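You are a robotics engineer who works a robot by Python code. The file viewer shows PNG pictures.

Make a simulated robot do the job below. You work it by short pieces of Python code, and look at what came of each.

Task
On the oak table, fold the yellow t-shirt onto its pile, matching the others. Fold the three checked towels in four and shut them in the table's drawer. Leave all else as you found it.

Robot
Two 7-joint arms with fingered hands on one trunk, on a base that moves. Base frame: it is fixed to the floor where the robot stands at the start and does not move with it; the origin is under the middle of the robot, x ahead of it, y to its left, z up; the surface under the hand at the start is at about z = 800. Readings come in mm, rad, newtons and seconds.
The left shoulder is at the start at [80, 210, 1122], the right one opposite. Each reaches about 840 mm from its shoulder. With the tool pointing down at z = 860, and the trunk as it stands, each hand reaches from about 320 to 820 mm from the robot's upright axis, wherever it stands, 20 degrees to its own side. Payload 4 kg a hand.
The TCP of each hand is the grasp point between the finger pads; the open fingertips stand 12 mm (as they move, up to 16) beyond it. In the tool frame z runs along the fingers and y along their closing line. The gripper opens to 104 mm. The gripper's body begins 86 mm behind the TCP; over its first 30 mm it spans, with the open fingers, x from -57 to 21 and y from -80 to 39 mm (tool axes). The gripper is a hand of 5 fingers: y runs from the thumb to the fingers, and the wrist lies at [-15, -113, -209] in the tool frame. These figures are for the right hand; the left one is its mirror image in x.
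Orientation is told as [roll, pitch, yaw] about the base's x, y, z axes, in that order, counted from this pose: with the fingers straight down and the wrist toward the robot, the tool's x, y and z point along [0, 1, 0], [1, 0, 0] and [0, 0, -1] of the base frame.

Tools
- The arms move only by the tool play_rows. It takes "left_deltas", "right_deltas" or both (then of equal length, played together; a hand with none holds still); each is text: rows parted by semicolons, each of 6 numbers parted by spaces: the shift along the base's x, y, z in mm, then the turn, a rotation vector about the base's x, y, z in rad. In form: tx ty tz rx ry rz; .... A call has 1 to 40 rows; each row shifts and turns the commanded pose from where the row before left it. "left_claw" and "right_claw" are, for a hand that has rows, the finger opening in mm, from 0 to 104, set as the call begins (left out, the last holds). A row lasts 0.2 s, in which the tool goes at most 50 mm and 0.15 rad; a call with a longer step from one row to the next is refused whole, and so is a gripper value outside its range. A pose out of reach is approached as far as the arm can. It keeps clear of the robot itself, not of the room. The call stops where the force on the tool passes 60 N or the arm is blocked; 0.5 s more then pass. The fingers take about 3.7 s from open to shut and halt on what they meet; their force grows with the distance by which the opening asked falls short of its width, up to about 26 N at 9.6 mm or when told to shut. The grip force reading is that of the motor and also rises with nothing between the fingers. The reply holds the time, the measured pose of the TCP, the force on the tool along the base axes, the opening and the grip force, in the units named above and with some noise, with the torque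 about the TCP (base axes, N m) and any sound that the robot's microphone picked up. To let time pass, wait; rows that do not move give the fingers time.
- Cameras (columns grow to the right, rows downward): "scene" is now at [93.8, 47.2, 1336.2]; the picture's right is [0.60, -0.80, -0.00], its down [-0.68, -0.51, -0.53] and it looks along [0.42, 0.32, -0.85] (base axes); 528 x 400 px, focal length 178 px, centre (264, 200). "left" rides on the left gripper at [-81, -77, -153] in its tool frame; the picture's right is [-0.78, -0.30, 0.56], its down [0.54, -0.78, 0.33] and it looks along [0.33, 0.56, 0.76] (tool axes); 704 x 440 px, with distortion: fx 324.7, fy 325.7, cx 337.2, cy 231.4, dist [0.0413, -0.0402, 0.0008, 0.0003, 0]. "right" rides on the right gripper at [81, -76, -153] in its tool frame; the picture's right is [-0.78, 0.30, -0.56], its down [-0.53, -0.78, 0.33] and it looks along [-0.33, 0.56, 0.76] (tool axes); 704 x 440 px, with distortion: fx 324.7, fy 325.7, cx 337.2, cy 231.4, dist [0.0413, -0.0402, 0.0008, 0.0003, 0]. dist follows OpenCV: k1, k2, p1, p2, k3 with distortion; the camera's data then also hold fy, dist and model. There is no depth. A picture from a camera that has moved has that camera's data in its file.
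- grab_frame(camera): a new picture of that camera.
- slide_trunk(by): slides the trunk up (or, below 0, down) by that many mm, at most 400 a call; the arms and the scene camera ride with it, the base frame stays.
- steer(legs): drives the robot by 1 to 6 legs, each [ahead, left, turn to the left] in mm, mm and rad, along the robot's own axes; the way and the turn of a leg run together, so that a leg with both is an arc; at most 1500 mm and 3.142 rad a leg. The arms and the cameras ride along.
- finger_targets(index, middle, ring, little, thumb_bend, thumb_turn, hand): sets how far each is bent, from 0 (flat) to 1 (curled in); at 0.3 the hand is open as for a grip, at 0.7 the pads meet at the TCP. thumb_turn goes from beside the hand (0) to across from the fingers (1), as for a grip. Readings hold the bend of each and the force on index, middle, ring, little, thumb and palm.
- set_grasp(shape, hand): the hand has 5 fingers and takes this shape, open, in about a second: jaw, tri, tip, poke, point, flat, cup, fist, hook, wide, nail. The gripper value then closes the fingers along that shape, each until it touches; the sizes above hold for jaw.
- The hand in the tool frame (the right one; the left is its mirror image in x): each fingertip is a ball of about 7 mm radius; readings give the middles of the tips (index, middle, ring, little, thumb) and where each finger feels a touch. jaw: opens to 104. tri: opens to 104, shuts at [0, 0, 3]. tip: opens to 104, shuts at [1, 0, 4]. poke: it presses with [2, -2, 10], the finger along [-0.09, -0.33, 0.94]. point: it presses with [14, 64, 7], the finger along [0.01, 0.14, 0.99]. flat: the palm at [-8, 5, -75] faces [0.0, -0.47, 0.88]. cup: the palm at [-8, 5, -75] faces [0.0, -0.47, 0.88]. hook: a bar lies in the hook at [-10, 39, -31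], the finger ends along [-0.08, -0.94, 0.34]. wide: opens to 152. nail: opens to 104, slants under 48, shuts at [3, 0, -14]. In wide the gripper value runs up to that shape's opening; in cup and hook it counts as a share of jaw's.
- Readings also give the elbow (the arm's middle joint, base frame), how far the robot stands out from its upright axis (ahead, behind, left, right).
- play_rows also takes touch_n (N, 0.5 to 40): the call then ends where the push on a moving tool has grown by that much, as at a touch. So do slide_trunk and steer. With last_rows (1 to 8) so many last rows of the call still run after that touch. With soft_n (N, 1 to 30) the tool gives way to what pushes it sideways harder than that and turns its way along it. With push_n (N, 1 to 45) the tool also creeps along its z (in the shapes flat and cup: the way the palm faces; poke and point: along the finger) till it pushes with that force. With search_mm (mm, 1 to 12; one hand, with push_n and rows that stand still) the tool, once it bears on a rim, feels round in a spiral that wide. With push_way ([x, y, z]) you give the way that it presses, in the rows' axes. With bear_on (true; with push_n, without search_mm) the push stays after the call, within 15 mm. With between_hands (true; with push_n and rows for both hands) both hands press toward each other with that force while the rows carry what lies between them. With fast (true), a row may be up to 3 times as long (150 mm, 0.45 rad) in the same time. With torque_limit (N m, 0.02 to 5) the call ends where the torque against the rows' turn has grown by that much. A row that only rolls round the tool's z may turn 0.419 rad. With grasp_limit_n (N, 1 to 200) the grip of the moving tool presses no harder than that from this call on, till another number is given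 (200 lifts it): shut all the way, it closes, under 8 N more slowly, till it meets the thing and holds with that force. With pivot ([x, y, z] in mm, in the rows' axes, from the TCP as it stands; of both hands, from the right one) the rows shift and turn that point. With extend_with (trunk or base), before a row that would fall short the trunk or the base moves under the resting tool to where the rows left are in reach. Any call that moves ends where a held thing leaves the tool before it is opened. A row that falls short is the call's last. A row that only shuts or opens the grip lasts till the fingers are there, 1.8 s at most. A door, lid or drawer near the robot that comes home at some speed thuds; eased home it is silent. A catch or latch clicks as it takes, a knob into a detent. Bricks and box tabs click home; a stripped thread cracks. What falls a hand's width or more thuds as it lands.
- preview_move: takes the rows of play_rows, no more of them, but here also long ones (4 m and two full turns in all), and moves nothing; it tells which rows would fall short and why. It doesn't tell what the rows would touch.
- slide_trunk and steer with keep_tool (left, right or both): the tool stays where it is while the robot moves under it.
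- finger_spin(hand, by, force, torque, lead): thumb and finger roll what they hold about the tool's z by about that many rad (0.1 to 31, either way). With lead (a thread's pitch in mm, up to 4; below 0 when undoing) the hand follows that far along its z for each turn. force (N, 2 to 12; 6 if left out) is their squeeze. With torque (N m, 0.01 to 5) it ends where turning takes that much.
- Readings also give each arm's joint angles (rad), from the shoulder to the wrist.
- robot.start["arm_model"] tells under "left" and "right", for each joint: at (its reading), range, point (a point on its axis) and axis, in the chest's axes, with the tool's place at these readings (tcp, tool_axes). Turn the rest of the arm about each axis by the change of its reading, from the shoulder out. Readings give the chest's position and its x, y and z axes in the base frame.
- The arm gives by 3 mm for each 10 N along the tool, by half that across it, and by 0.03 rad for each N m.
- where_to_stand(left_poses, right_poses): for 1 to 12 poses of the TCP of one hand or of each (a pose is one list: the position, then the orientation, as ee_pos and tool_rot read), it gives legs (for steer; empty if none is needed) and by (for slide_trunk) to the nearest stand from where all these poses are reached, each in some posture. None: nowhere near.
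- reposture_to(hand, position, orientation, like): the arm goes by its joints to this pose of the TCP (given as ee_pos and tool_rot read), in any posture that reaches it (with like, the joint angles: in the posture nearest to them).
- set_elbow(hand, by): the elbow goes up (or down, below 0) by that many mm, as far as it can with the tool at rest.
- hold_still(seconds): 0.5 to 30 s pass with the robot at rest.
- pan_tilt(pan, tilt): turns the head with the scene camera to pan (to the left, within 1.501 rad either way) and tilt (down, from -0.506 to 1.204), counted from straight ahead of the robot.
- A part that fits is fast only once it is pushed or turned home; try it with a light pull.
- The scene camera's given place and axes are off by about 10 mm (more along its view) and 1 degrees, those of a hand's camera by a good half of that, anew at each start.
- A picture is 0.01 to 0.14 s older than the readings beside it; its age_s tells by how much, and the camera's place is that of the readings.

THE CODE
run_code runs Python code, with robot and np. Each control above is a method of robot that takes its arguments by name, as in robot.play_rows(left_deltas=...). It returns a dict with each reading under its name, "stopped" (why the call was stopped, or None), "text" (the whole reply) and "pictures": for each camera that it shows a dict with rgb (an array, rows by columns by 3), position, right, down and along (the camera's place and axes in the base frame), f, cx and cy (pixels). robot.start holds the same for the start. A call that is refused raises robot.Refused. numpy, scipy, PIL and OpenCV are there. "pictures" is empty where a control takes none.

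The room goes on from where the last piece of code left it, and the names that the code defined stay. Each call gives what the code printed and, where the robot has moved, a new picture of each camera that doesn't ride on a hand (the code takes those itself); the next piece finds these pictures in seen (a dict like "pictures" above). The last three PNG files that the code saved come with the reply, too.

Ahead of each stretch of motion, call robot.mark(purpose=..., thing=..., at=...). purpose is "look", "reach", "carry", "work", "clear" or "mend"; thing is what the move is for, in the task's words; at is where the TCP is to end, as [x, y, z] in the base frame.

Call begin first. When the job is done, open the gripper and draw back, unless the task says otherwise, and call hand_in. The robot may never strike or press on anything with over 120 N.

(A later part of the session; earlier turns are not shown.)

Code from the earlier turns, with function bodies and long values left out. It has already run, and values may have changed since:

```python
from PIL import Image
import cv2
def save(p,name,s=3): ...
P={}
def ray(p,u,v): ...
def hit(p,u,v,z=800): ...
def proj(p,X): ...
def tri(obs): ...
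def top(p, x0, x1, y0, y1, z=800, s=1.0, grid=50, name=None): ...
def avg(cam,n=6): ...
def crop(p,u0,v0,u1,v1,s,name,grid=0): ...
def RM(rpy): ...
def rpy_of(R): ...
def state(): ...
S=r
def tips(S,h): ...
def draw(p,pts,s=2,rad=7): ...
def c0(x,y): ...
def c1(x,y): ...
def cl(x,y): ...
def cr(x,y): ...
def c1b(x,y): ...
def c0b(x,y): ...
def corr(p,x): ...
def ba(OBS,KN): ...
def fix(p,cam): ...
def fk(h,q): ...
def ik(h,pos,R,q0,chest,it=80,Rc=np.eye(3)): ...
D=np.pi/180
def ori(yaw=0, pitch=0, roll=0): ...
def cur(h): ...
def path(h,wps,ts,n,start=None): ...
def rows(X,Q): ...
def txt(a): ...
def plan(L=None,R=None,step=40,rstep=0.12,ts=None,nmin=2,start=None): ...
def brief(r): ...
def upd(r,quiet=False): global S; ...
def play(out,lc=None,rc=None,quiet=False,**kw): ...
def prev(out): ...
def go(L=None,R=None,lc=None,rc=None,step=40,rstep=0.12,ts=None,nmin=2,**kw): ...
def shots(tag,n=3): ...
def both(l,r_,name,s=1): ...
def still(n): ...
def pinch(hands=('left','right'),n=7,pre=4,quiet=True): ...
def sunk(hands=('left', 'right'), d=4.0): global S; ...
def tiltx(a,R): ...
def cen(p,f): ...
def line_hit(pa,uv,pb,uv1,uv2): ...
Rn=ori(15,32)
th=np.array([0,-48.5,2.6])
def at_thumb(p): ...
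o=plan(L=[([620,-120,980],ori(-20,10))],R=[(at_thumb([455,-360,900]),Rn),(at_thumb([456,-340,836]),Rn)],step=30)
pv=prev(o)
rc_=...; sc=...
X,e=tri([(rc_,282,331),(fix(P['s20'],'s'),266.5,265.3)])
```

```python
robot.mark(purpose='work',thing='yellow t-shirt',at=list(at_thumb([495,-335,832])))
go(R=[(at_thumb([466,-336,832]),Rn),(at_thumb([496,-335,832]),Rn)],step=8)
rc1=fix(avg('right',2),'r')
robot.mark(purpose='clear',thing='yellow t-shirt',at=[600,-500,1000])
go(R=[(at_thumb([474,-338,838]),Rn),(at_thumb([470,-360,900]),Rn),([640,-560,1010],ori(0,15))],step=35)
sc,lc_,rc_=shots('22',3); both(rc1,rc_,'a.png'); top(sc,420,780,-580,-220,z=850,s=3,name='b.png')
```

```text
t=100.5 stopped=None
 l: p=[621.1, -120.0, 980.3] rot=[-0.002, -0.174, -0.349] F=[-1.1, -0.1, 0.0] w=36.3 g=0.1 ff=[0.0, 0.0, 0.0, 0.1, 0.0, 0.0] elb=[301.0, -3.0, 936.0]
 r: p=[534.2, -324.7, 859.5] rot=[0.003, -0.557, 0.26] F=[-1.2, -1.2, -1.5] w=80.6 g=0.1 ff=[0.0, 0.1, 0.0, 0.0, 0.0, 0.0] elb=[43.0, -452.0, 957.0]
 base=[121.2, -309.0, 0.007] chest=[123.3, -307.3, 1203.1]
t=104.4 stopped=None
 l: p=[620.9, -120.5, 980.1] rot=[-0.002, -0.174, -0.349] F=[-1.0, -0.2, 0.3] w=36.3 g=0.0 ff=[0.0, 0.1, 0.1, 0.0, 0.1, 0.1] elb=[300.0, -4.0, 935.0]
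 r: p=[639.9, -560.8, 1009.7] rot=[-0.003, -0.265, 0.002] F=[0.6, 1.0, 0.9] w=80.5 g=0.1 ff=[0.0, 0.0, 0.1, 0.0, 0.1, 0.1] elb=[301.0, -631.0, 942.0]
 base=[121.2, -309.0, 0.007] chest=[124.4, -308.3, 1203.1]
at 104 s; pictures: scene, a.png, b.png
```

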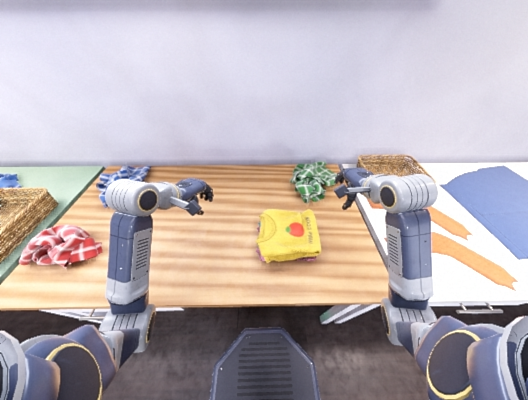

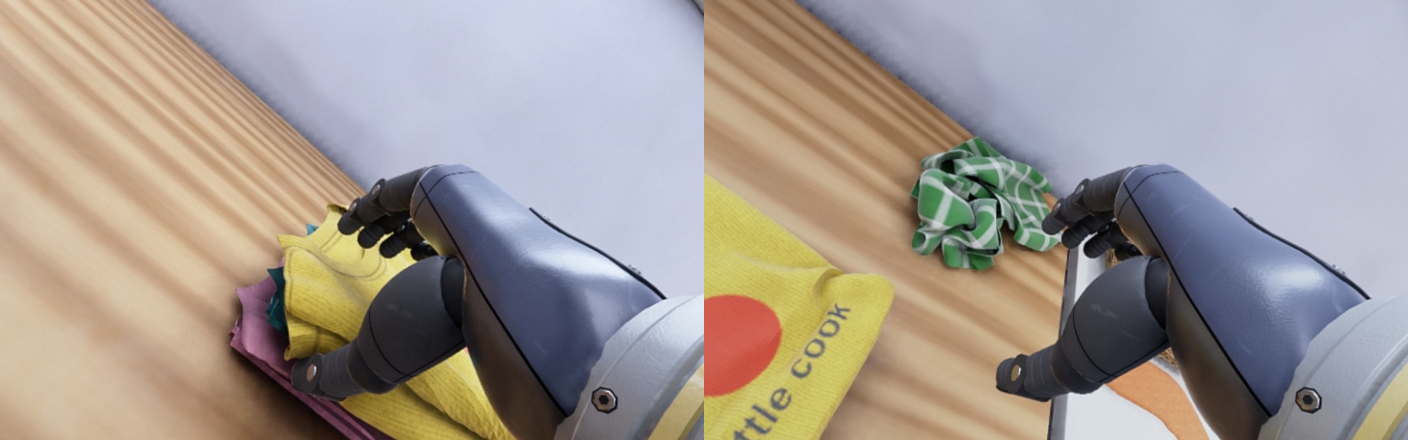

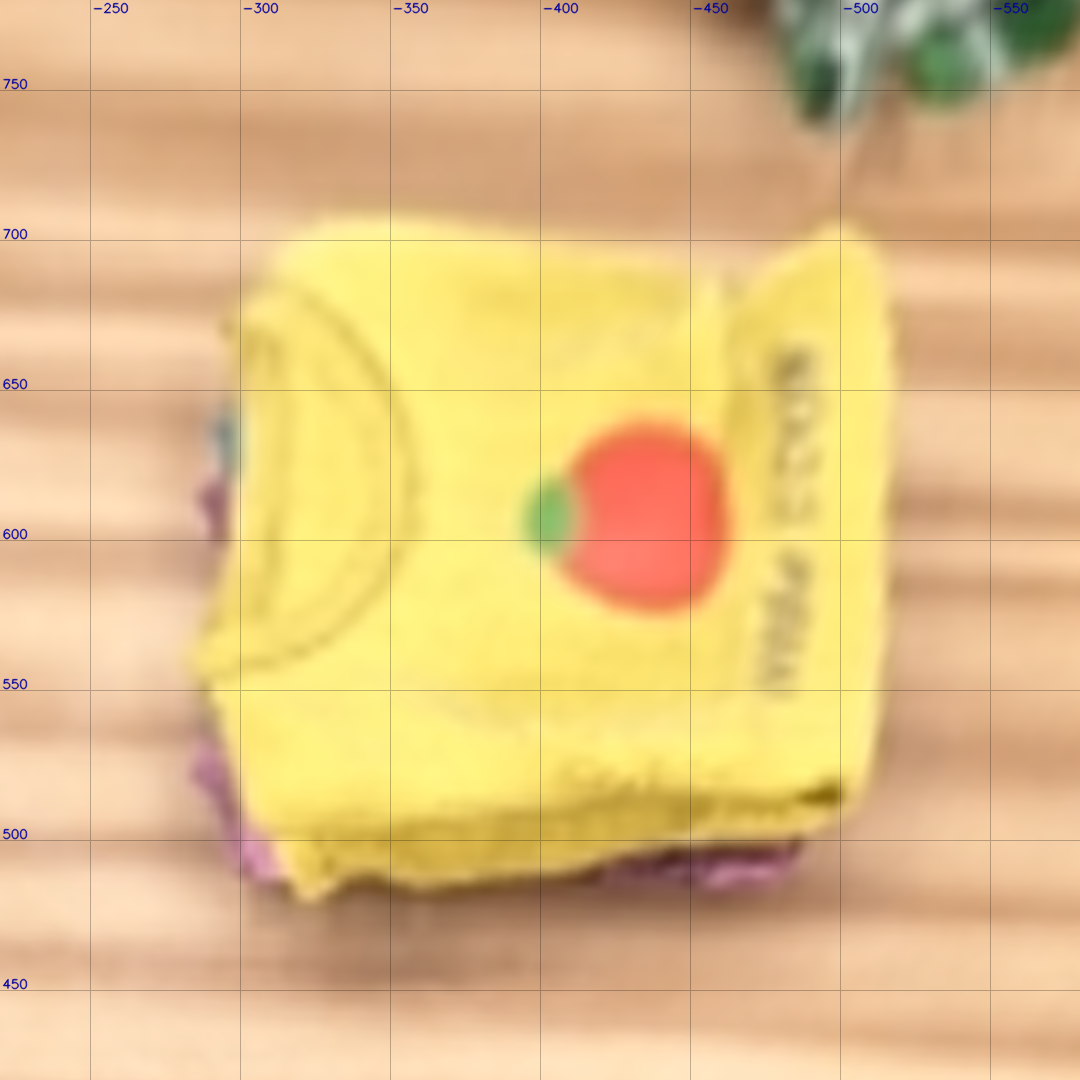

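```python
sc,lc_,rc_=shots('22',6)
crop(rc_,190,120,380,290,7,'a.png',10)
u,v=proj(lc_,[880,-560,830]); print(u,v)
crop(lc_,int(u-90),max(0,int(v-80)),int(u+90),int(v+80),7,'b.png',10)
l20=fix(P['l20'],'l'); crop(l20,335,0,520,160,7,'c.png',10)
```

```text
536.3216826714026 -20.329596569799463
at 104 s; pictures: a.png, b.png, c.png
```

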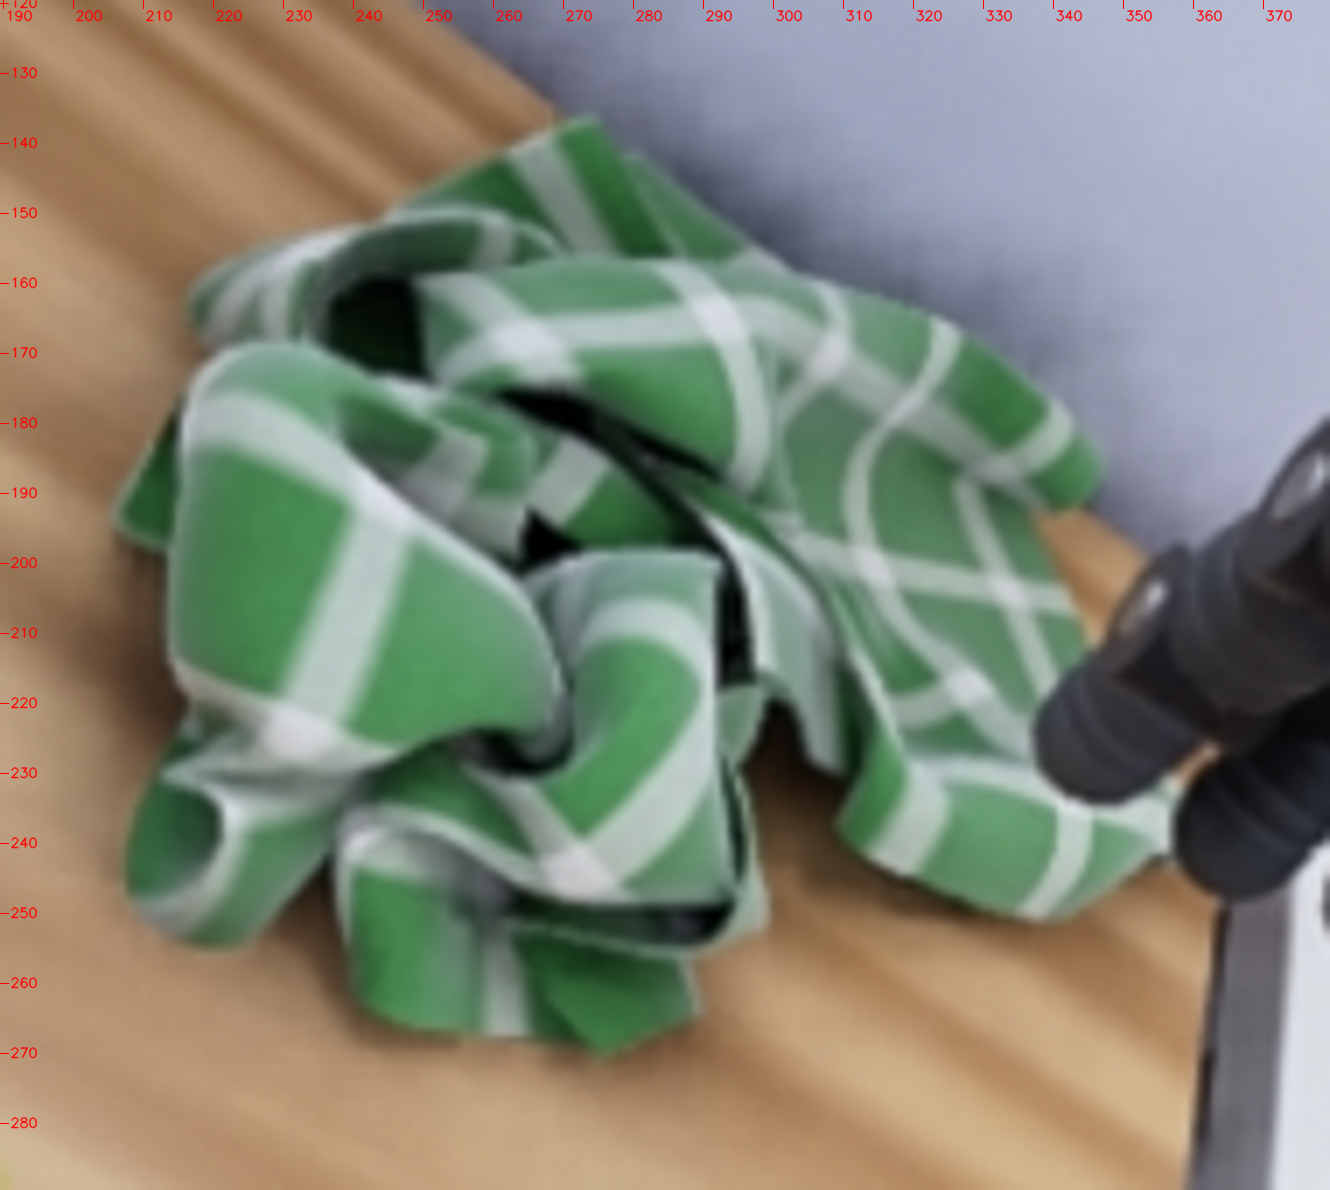

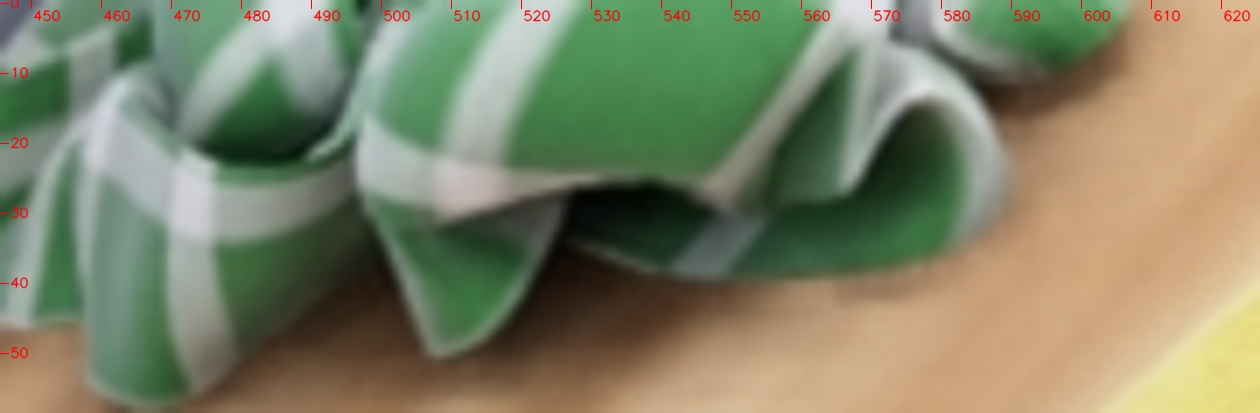

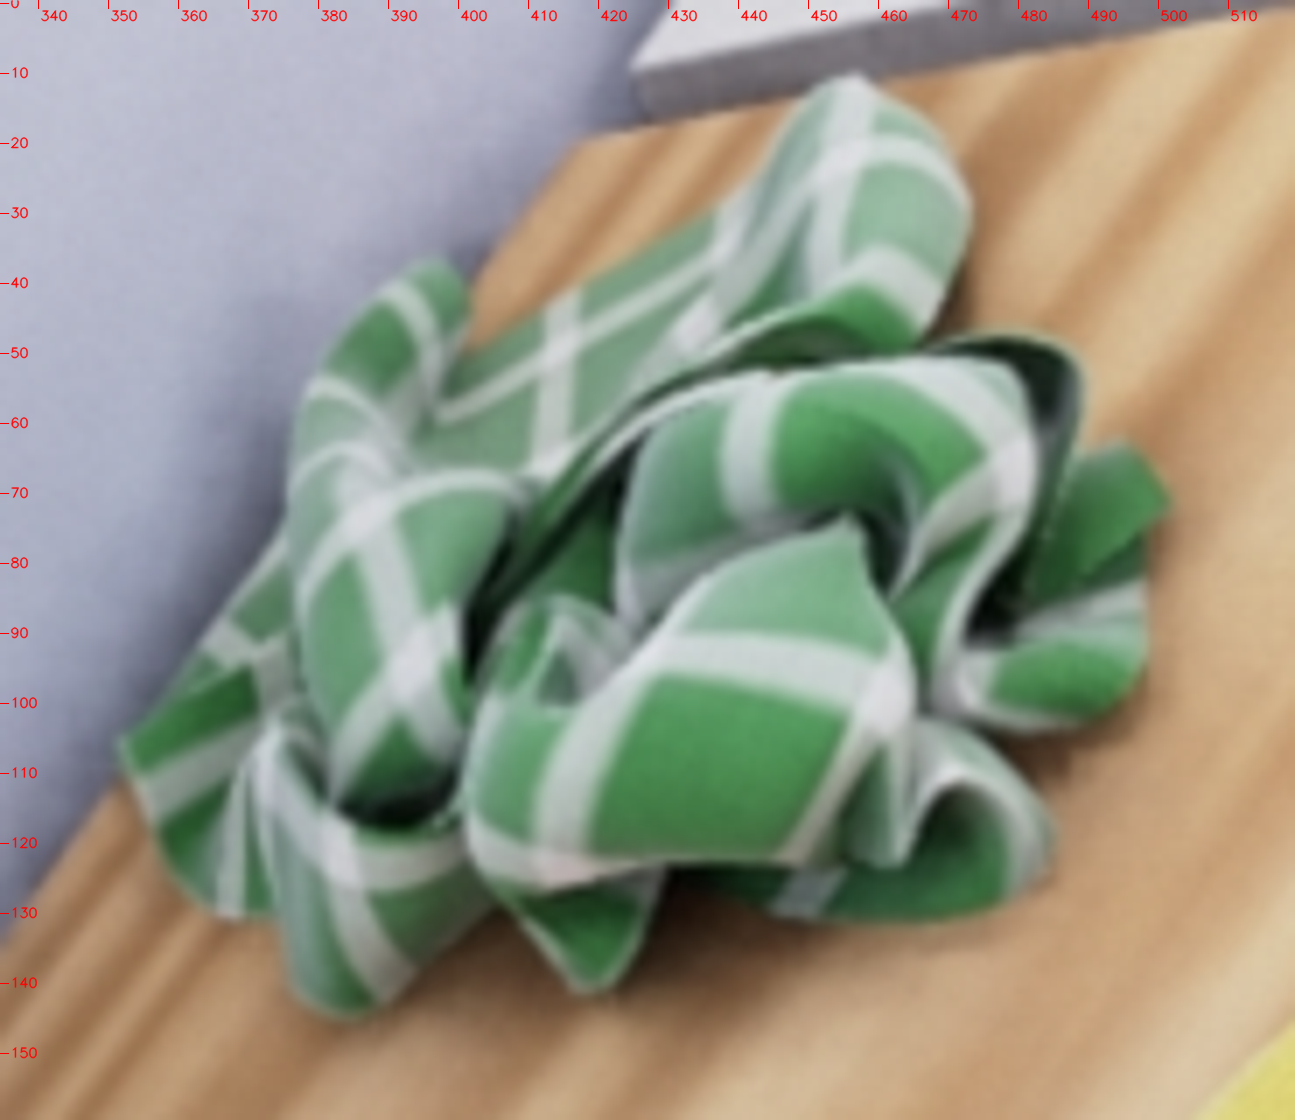

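```python
r22=rc_
print('c1',tri([(r22,276,270),(l20,501,71)]))
print('c1b',tri([(r22,289,264),(l20,495,62.5)]))
print('c2',tri([(r22,205.5,194),(l20,418,141),(lc_,507.5,50)]))
print('c3',tri([(r22,274,136),(l20,351,105)]))
print('top',tri([(r22,244,193),(l20,427,93)]))
robot.mark(purpose='reach',thing='green checked towel',at=[770,-570,900])
o=plan(R=[([765,-580,915],ori(0,8))],step=35); pv=prev(o)
if 'every row is in reach' in pv['text']:
    play(o,rc=45)
    sc,lc_,rc_=shots('23',4); crop(rc_,100,60,500,440,3,'a.png',20)
```

```text
c1 (array([ 802.822, -592.463,  801.432]), [1.1, 1.1])
c1b (array([ 820.713, -606.429,  803.417]), [2.1, 2.1])
c2 (array([ 855.684, -464.945,  801.985]), [1.5, 0.7, 2.2])
c3 (array([1036.995, -498.357,  823.892]), [1.2, 1.2])
top (array([ 834.184, -501.635,  858.125]), [0.3, 0.3])
preview 5 rows: every row is in reach
right fingertips at the last pose, as now bent (base frame): [[811.0, -574.0, 918.0], [812.0, -591.0, 918.0], [812.0, -608.0, 922.0], [811.0, -622.0, 937.0], [718.0, -581.0, 905.0]]
t=105.9 stopped=None
 l: p=[620.7, -120.7, 980.1] rot=[-0.002, -0.174, -0.349] F=[-0.8, -0.4, 0.8] w=36.3 g=0.0 ff=[0.1, 0.0, 0.0, 0.0, 0.0, 0.1] elb=[299.0, -4.0, 936.0]
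 r: p=[764.8, -579.4, 915.3] rot=[-0.003, -0.14, 0.007] F=[-1.3, -1.2, 0.7] w=44.2 g=0.0 ff=[0.1, 0.0, 0.1, 0.0, 0.1, 0.0] elb=[355.0, -638.0, 974.0]
 base=[121.2, -309.0, 0.007] chest=[124.9, -308.5, 1203.7]
at 106 s; pictures: scene, a.png
```

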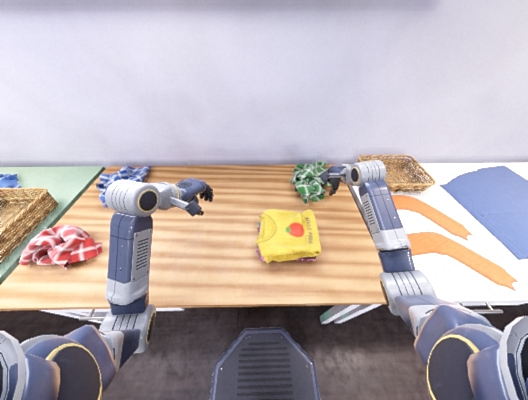

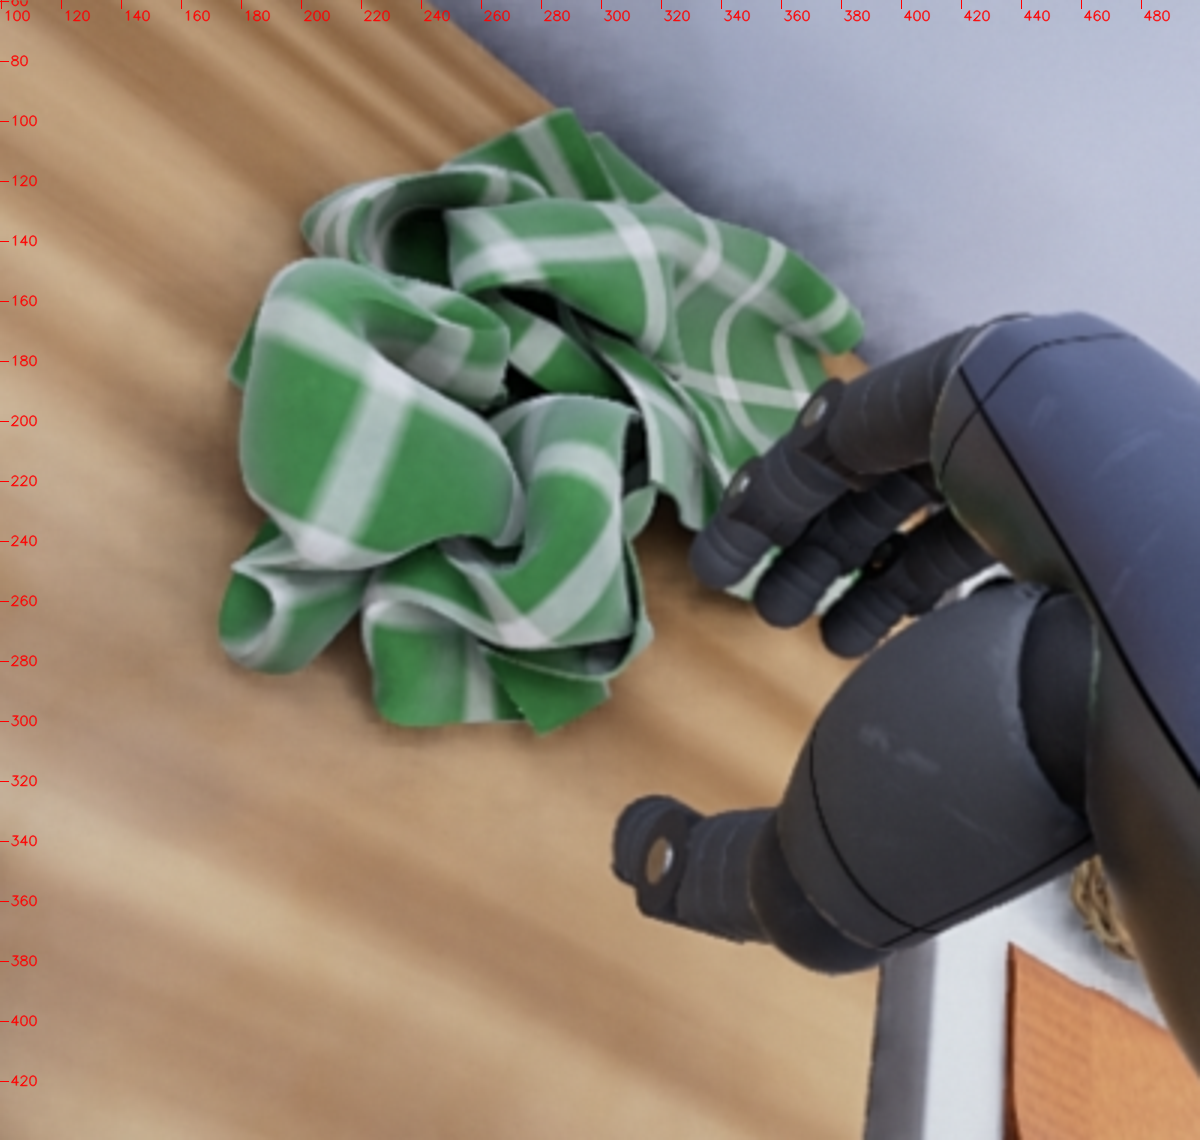

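```python
r23=rc_
a=top(r23,740,920,-660,-480,z=803,s=4,grid=20); b=top(l20,740,920,-660,-480,z=803,s=4,grid=20)
Image.fromarray(np.hstack([a,b])).save('a.png')
for nm,ob in dict(c1=[(r23,280,304),(r22,276,270),(l20,501,71)],loop=[(r23,297,286),(r22,287,256),(l20,488,62)],
   X=[(r23,275,269),(r22,272,245),(l20,478,68)],nose=[(r23,224,259),(r22,241,238),(l20,472,96)]).items(): print(nm,tri(ob))
```

```text
c1 (array([ 801.185, -591.42 ,  802.762]), [0.8, 1.5, 0.8])
loop (array([ 818.159, -594.622,  816.669]), [1.8, 2.9, 1.6])
X (array([ 808.193, -565.112,  834.04 ]), [0.3, 0.2, 0.4])
nose (array([ 797.085, -527.773,  826.407]), [0.9, 1.1, 1.6])
at 106 s; pictures: a.png
```

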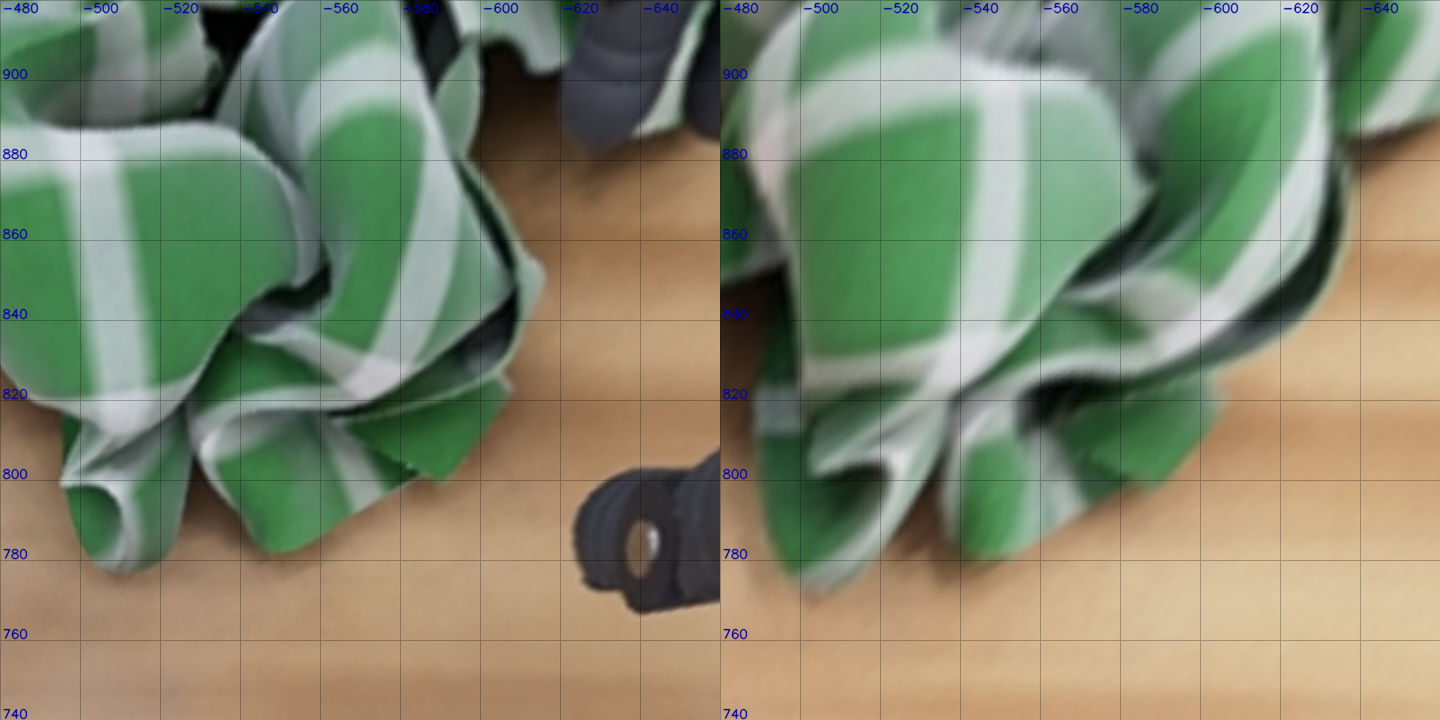

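```python
robot.mark(purpose='reach',thing='green checked towel',at=[841,-500,840])
go(R=[([836,-503,895],ori(0,6)),([841,-500,840],ori(0,4))],rc=62,step=28)
r=upd(robot.play_rows(right_deltas=still(2),right_claw=0))
sc,lc_,rc_=shots('24',1); crop(rc_,100,100,500,440,2,'a.png')
robot.mark(purpose='carry',thing='green checked towel',at=[820,-420,1000])
go(R=[([840,-490,900],ori(0,8)),([830,-440,1000],ori(0,20))],step=25)
sc,lc_,rc_=shots('25',1); both(lc_,rc_,'b.png')
```

```text
t=108.6 stopped=None
 l: p=[620.9, -120.3, 980.1] rot=[-0.002, -0.174, -0.349] F=[-0.6, -0.4, 0.8] w=36.3 g=0.0 ff=[0.0, 0.1, 0.0, 0.0, 0.0, 0.0] elb=[299.0, -4.0, 936.0]
 r: p=[841.4, -500.5, 839.9] rot=[0.005, -0.07, -0.002] F=[-0.2, 1.3, 0.0] w=61.7 g=0.2 ff=[0.1, 0.0, 0.0, 0.1, 0.1, 0.0] elb=[420.0, -588.0, 1009.0]
 base=[121.2, -309.0, 0.007] chest=[125.2, -308.0, 1203.7]
t=111.8 stopped=None
 l: p=[620.9, -120.3, 980.1] rot=[-0.002, -0.174, -0.349] F=[-0.6, -0.3, 0.8] w=36.3 g=0.0 ff=[0.0, 0.0, 0.1, 0.0, 0.0, 0.0] elb=[299.0, -4.0, 936.0]
 r: p=[841.4, -500.6, 839.9] rot=[0.005, -0.07, -0.004] F=[-0.2, 1.3, -0.1] w=0.0 g=26.2 ff=[0.0, 0.1, 0.0, 0.0, 0.0, 0.0] elb=[421.0, -588.0, 1009.0]
 base=[121.2, -309.0, 0.007] chest=[125.2, -308.0, 1203.7]
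t=113.9 stopped=None
 l: p=[621.0, -120.2, 979.9] rot=[-0.002, -0.174, -0.349] F=[-0.6, -0.3, 0.9] w=36.3 g=0.0 ff=[0.0, 0.0, 0.0, 0.1, 0.0, 0.0] elb=[299.0, -4.0, 936.0]
 r: p=[829.9, -439.5, 1000.5] rot=[-0.002, -0.342, -0.005] F=[-2.4, -1.2, -3.2] w=0.0 g=26.3 ff=[0.0, 0.0, 0.0, 0.0, 0.0, 0.0] elb=[425.0, -590.0, 1015.0]
 base=[121.2, -309.0, 0.007] chest=[125.2, -307.9, 1203.8]
at 114 s; pictures: scene, a.png, b.png
```

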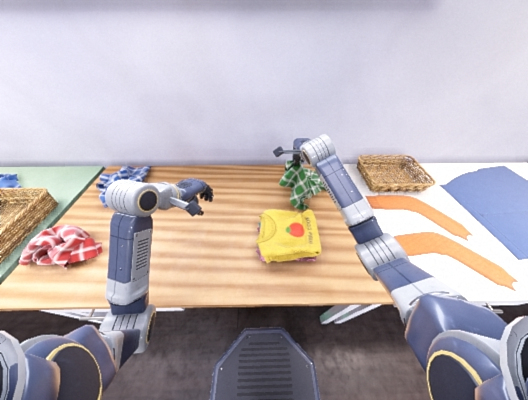

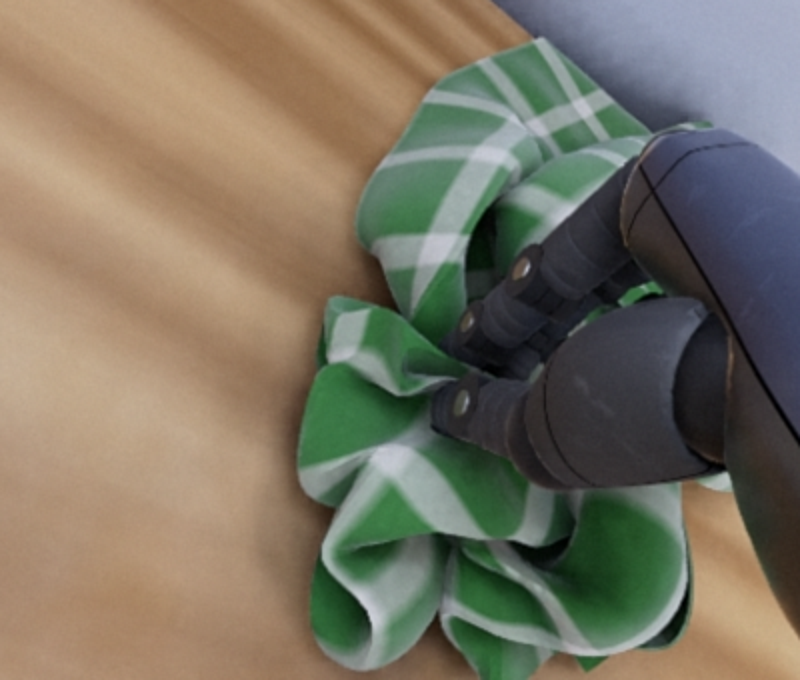

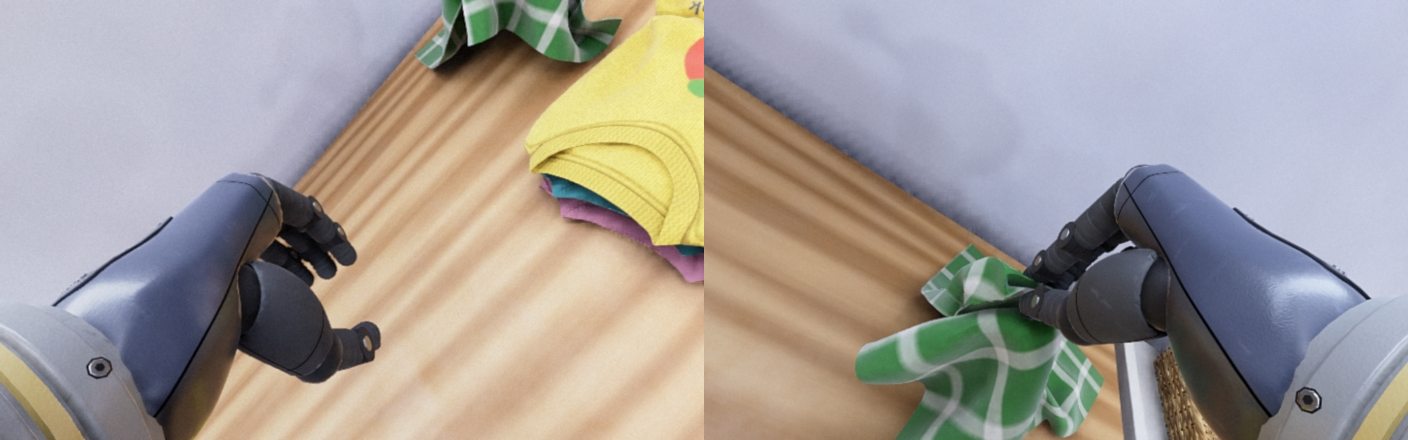

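```python
robot.mark(purpose='carry',thing='green checked towel',at=[720,-20,1290])
o=plan(L=[([600,-50,1000],ori(-35,25,0))],R=[([840,-400,1180],ori(10,40)),([810,-330,1290],ori(25,55))],step=30); pv=prev(o)
if 'every row is in reach' in pv['text']:
    play(o,lc=70)
    sc,lc_,rc_=shots('26',2); both(lc_,rc_,'a.png'); crop(sc,190,20,350,220,6,'b.png',10)
```

```text
preview 12 rows: every row is in reach
left fingertips at the last pose, as now bent (base frame): [[616.0, -68.0, 1007.0], [626.0, -54.0, 1007.0], [635.0, -40.0, 1010.0], [640.0, -27.0, 1024.0], [581.0, -37.0, 986.0]]
right fingertips at the last pose, as now bent (base frame): [[814.0, -322.0, 1291.0], [821.0, -337.0, 1293.0], [822.0, -356.0, 1290.0], [820.0, -373.0, 1297.0], [808.0, -331.0, 1280.0]]
t=117.1 stopped=None
 l: p=[599.5, -49.6, 1000.4] rot=[0.005, -0.438, -0.611] F=[-0.8, -0.9, -0.5] w=69.4 g=0.0 ff=[0.0, 0.0, 0.0, 0.0, 0.0, 0.0] elb=[256.0, -4.0, 924.0]
 r: p=[810.4, -330.2, 1289.7] rot=[-0.007, -0.963, 0.442] F=[0.2, -1.1, -3.2] w=0.0 g=25.8 ff=[0.1, 0.0, 0.0, 0.0, 0.0, 0.0] elb=[470.0, -589.0, 1087.0]
 base=[121.2, -309.0, 0.007] chest=[125.0, -307.6, 1204.2]
at 118 s; pictures: scene, a.png, b.png
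```

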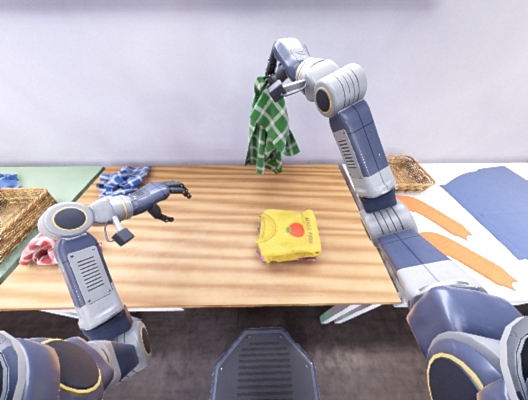

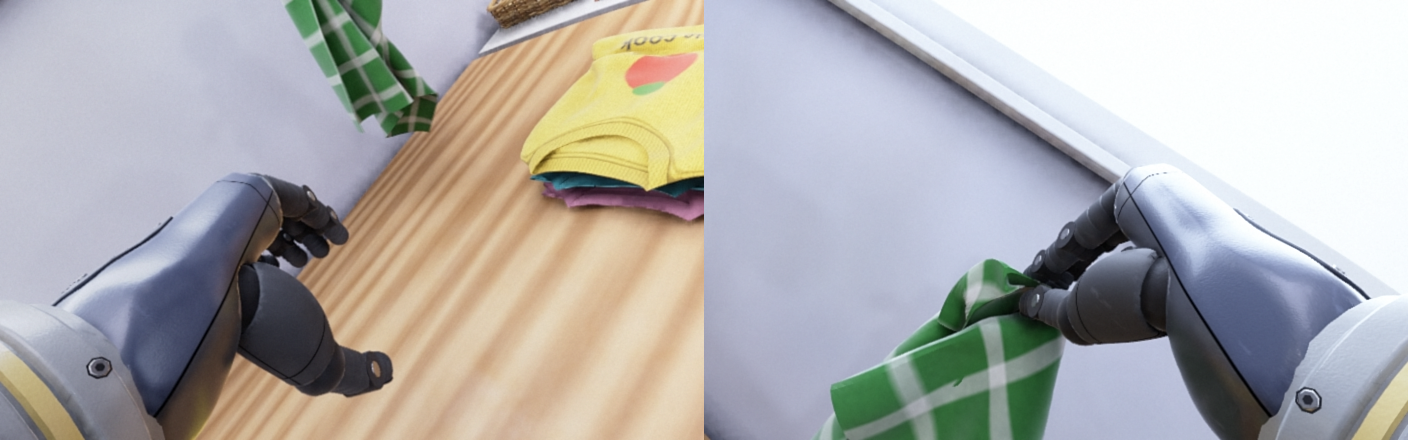

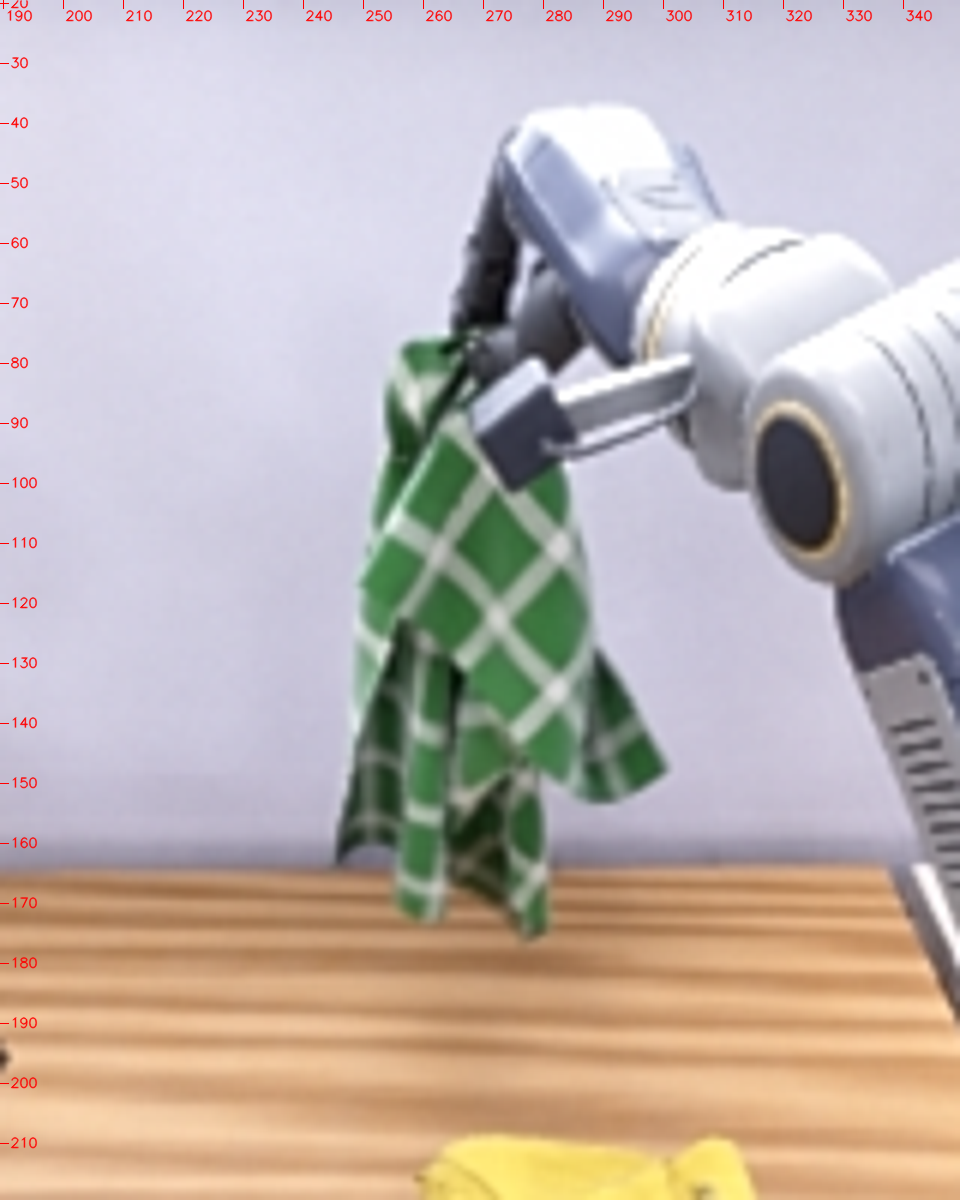

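```python
upd(robot.steer(legs=[[-40,310,0]]))
def frame(z,x):
    z=np.array(z,float); z/=np.linalg.norm(z); x=np.array(x,float); x-=z*(x@z); x/=np.linalg.norm(x)
    return np.array([x,np.cross(z,x),z]).T
def shake(h,az,down=0):
    # sideways hand, index side up; az: heading of the fingers in degrees, down: their dip
    z=[np.cos(az*D)*np.cos(down*D),np.sin(az*D)*np.cos(down*D),-np.sin(down*D)]
    return frame(z,[0,0,1] if h=='right' else [0,0,-1])
robot.mark(purpose='reach',thing='green checked towel',at=[590,170,960])
o=plan(L=[([590,190,975],shake('left',-60,15))],R=[([650,-10,1310],ori(35,55))],step=30); pv=prev(o)
if 'every row is in reach' in pv['text']:
    play(o)
    sc,lc_,rc_=shots('27',3); both(lc_,rc_,'a.png'); crop(sc,190,20,350,240,6,'b.png',10)
```

```text
t=122.9 stopped=None
 l: p=[557.2, 263.7, 1000.3] rot=[0.003, -0.438, -0.613] F=[-1.2, -1.1, -0.4] w=69.4 g=0.0 ff=[0.0, 0.0, 0.1, 0.0, 0.0, 0.0] elb=[214.0, 309.0, 924.0]
 r: p=[767.2, -17.2, 1290.0] rot=[-0.009, -0.963, 0.44] F=[-1.2, -1.1, -3.3] w=0.0 g=26.4 ff=[0.0, 0.0, 0.0, 0.0, 0.0, 0.0] elb=[427.0, -275.0, 1087.0]
 base=[76.0, 3.1, 0.001] chest=[82.0, 7.1, 1204.2]
preview 14 rows: every row is in reach
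left fingertips at the last pose, as now bent (base frame): [[629.0, 206.0, 980.0], [627.0, 210.0, 964.0], [624.0, 217.0, 948.0], [615.0, 230.0, 938.0], [554.0, 166.0, 975.0]]
right fingertips at the last pose, as now bent (base frame): [[653.0, -2.0, 1312.0], [662.0, -16.0, 1313.0], [666.0, -34.0, 1309.0], [667.0, -52.0, 1317.0], [648.0, -12.0, 1300.0]]
t=126.3 stopped=None
 l: p=[590.1, 189.0, 975.8] rot=[-1.307, 0.002, 0.52] F=[-1.5, -1.7, -1.1] w=69.4 g=0.1 ff=[0.0, 0.1, 0.1, 0.0, 0.1, 0.1] elb=[131.0, 199.0, 905.0]
 r: p=[650.3, -11.4, 1309.8] rot=[0.0, -0.958, 0.609] F=[0.1, -0.6, -3.2] w=0.0 g=25.5 ff=[0.1, 0.1, 0.0, 0.0, 0.1, 0.0] elb=[414.0, -303.0, 1079.0]
 base=[76.1, 3.1, 0.001] chest=[81.7, 5.8, 1204.3]
at 127 s; pictures: scene, a.png, b.png
```

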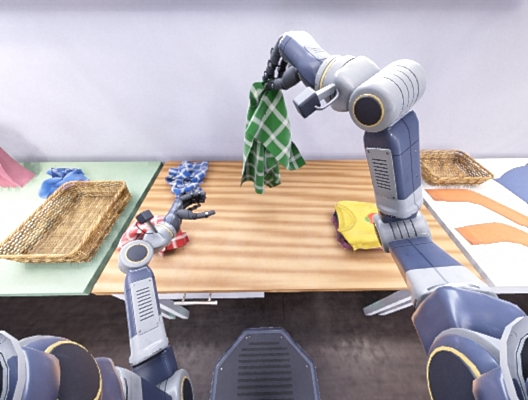

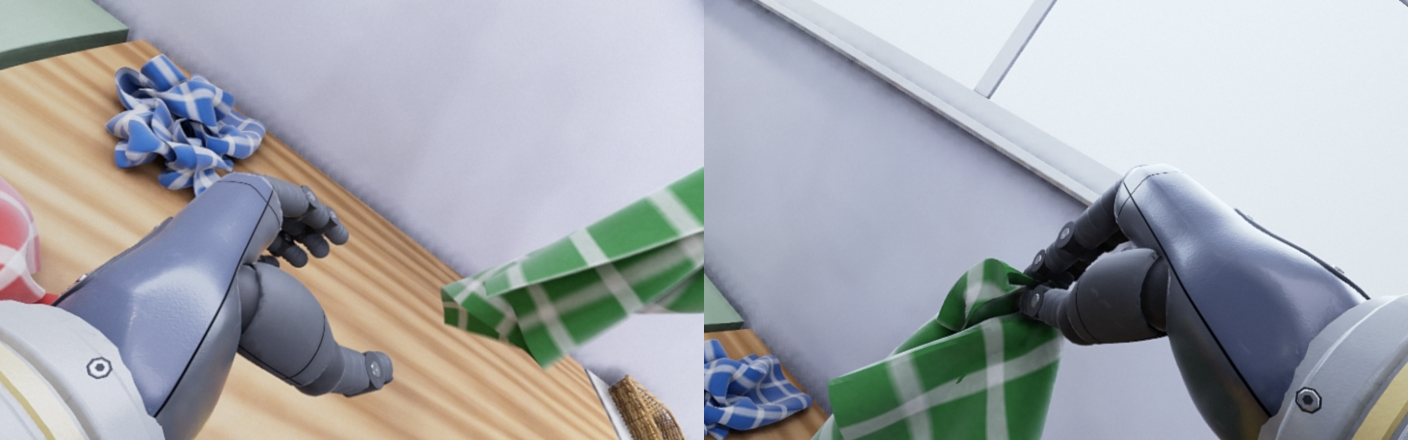

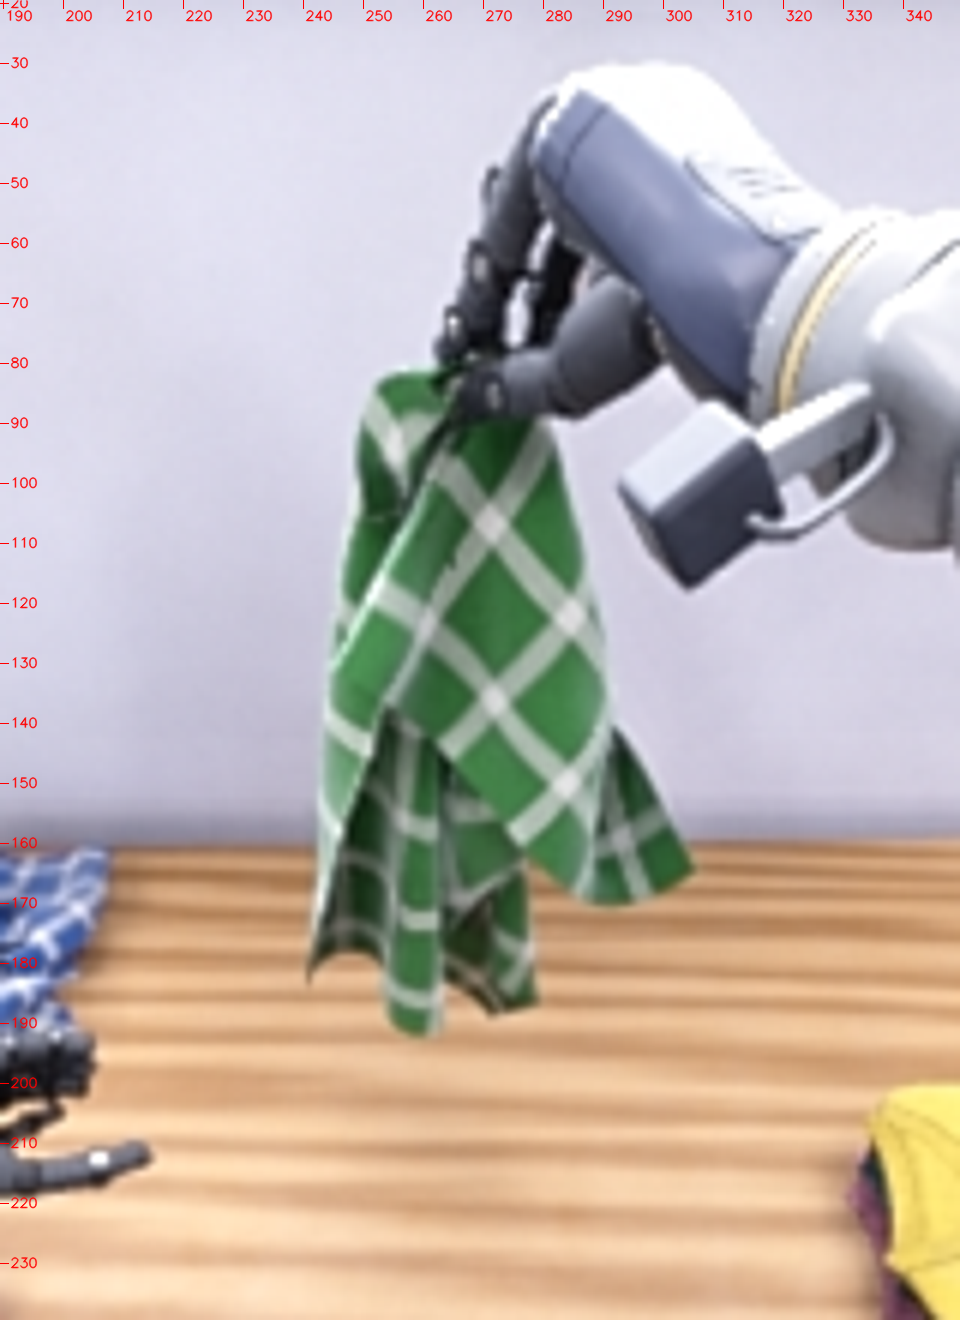

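```python
def view(p,target,f=1000,W=700,H=900,name=None,grid=50,up=(0,0,1)):
    a=np.array(target,float)-p['position']; a/=np.linalg.norm(a)
    rt=np.cross(a,up); rt/=np.linalg.norm(rt); dn=np.cross(a,rt)
    q=dict(position=p['position'],along=a,right=rt,down=dn,f=f,cx=W/2,cy=H/2)
    U,V=np.meshgrid(np.arange(W),np.arange(H))
    X=p['position']+100*(a+((U-W/2)/f)[...,None]*rt+((V-H/2)/f)[...,None]*dn)
    uv=np.clip(proj(p,X),-9999,9999).astype(np.float32)
    im=cv2.remap(np.ascontiguousarray(p['rgb']),uv[...,0],uv[...,1],cv2.INTER_CUBIC); q['rgb']=im
    im=im.copy()
    if grid:
        for u in range(0,W,grid): cv2.line(im,(u,0),(u,7),(255,0,0),1); cv2.putText(im,str(u),(u+2,18),0,0.4,(255,0,0),1,cv2.LINE_AA)
        for v in range(0,H,grid): cv2.line(im,(0,v),(7,v),(255,0,0),1); cv2.putText(im,str(v),(9,v+4),0,0.4,(255,0,0),1,cv2.LINE_AA)
    q['shown']=im
    if name: Image.fromarray(im).save(name)
    return q
def side(qs,name): Image.fromarray(np.hstack([q['shown'] for q in qs])).save(name)
vs=view(sc,[680,10,1060],f=1300); vl=view(lc_,[680,10,1040],f=1000)
side([vs,vl],'a.png')
```

```text
at 127 s; pictures: a.png
```

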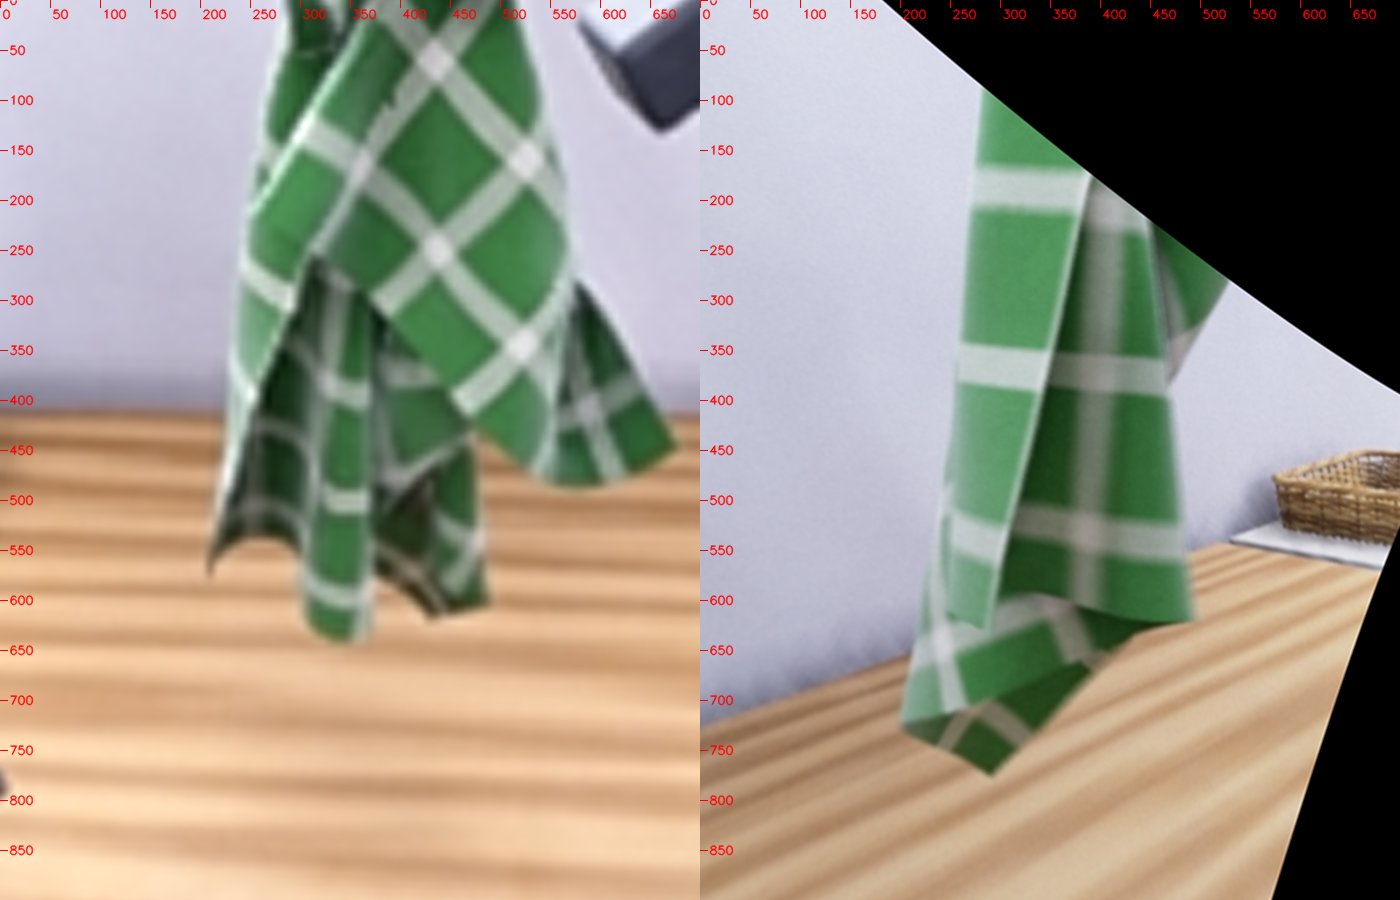

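```python
def T(*o):
    X,e=tri(o); print(X.round(1),e); return X
def epi(qa,uv,qb,name=None,rng=(150,900)):
    o,d=ray(qa,*uv); pts=proj(qb,o+np.linspace(*rng,60)[:,None]*d); im=qb['shown']
    cv2.polylines(im,[pts.astype(np.int32)],False,(255,0,255),1)
A=T((vs,208,577),(vl,290,630))
T((vs,437,620),(vl,292,777))
T((vs,492,603),(vl,202,727))
T((vs,335,643),(vl,495,620))
T((vs,250,395),(vl,345,372)); T((vs,290,300),(vl,388,195)); T((vs,222,500),(vl,303,548))
T((vs,250,538),(vl,320,595))
```

```text
[ 649.1   75.7 1003. ] [3.9, 3.9]
[758.6 -41.2 872.1] [0.9, 0.9]
[832.  -72.9 846.1] [24.8, 24.8]
[617.3  16.  995.6] [1.4, 1.4]
[ 663.2   48.  1083.4] [16.9, 16.9]
[ 661.8   28.  1135.3] [15.4, 15.4]
[ 660.6   65.9 1029.9] [12.6, 12.6]
[ 661.    55.  1010.2] [9.2, 9.2]
at 127 s; pictures: none, as the robot has not moved
```

```python
sc,lc_,rc_=shots('28',3)
vs=view(sc,[680,10,1060],f=1300); vl=view(lc_,[680,10,1040],f=1000)
for uv in [(208,577),(250,395),(290,300),(437,620),(492,603),(335,643)]: epi(vs,uv,vl); cv2.circle(vs['shown'],uv,4,(255,0,255),1)
side([vs,vl],'a.png')
```

```text
at 129 s; pictures: a.png
```

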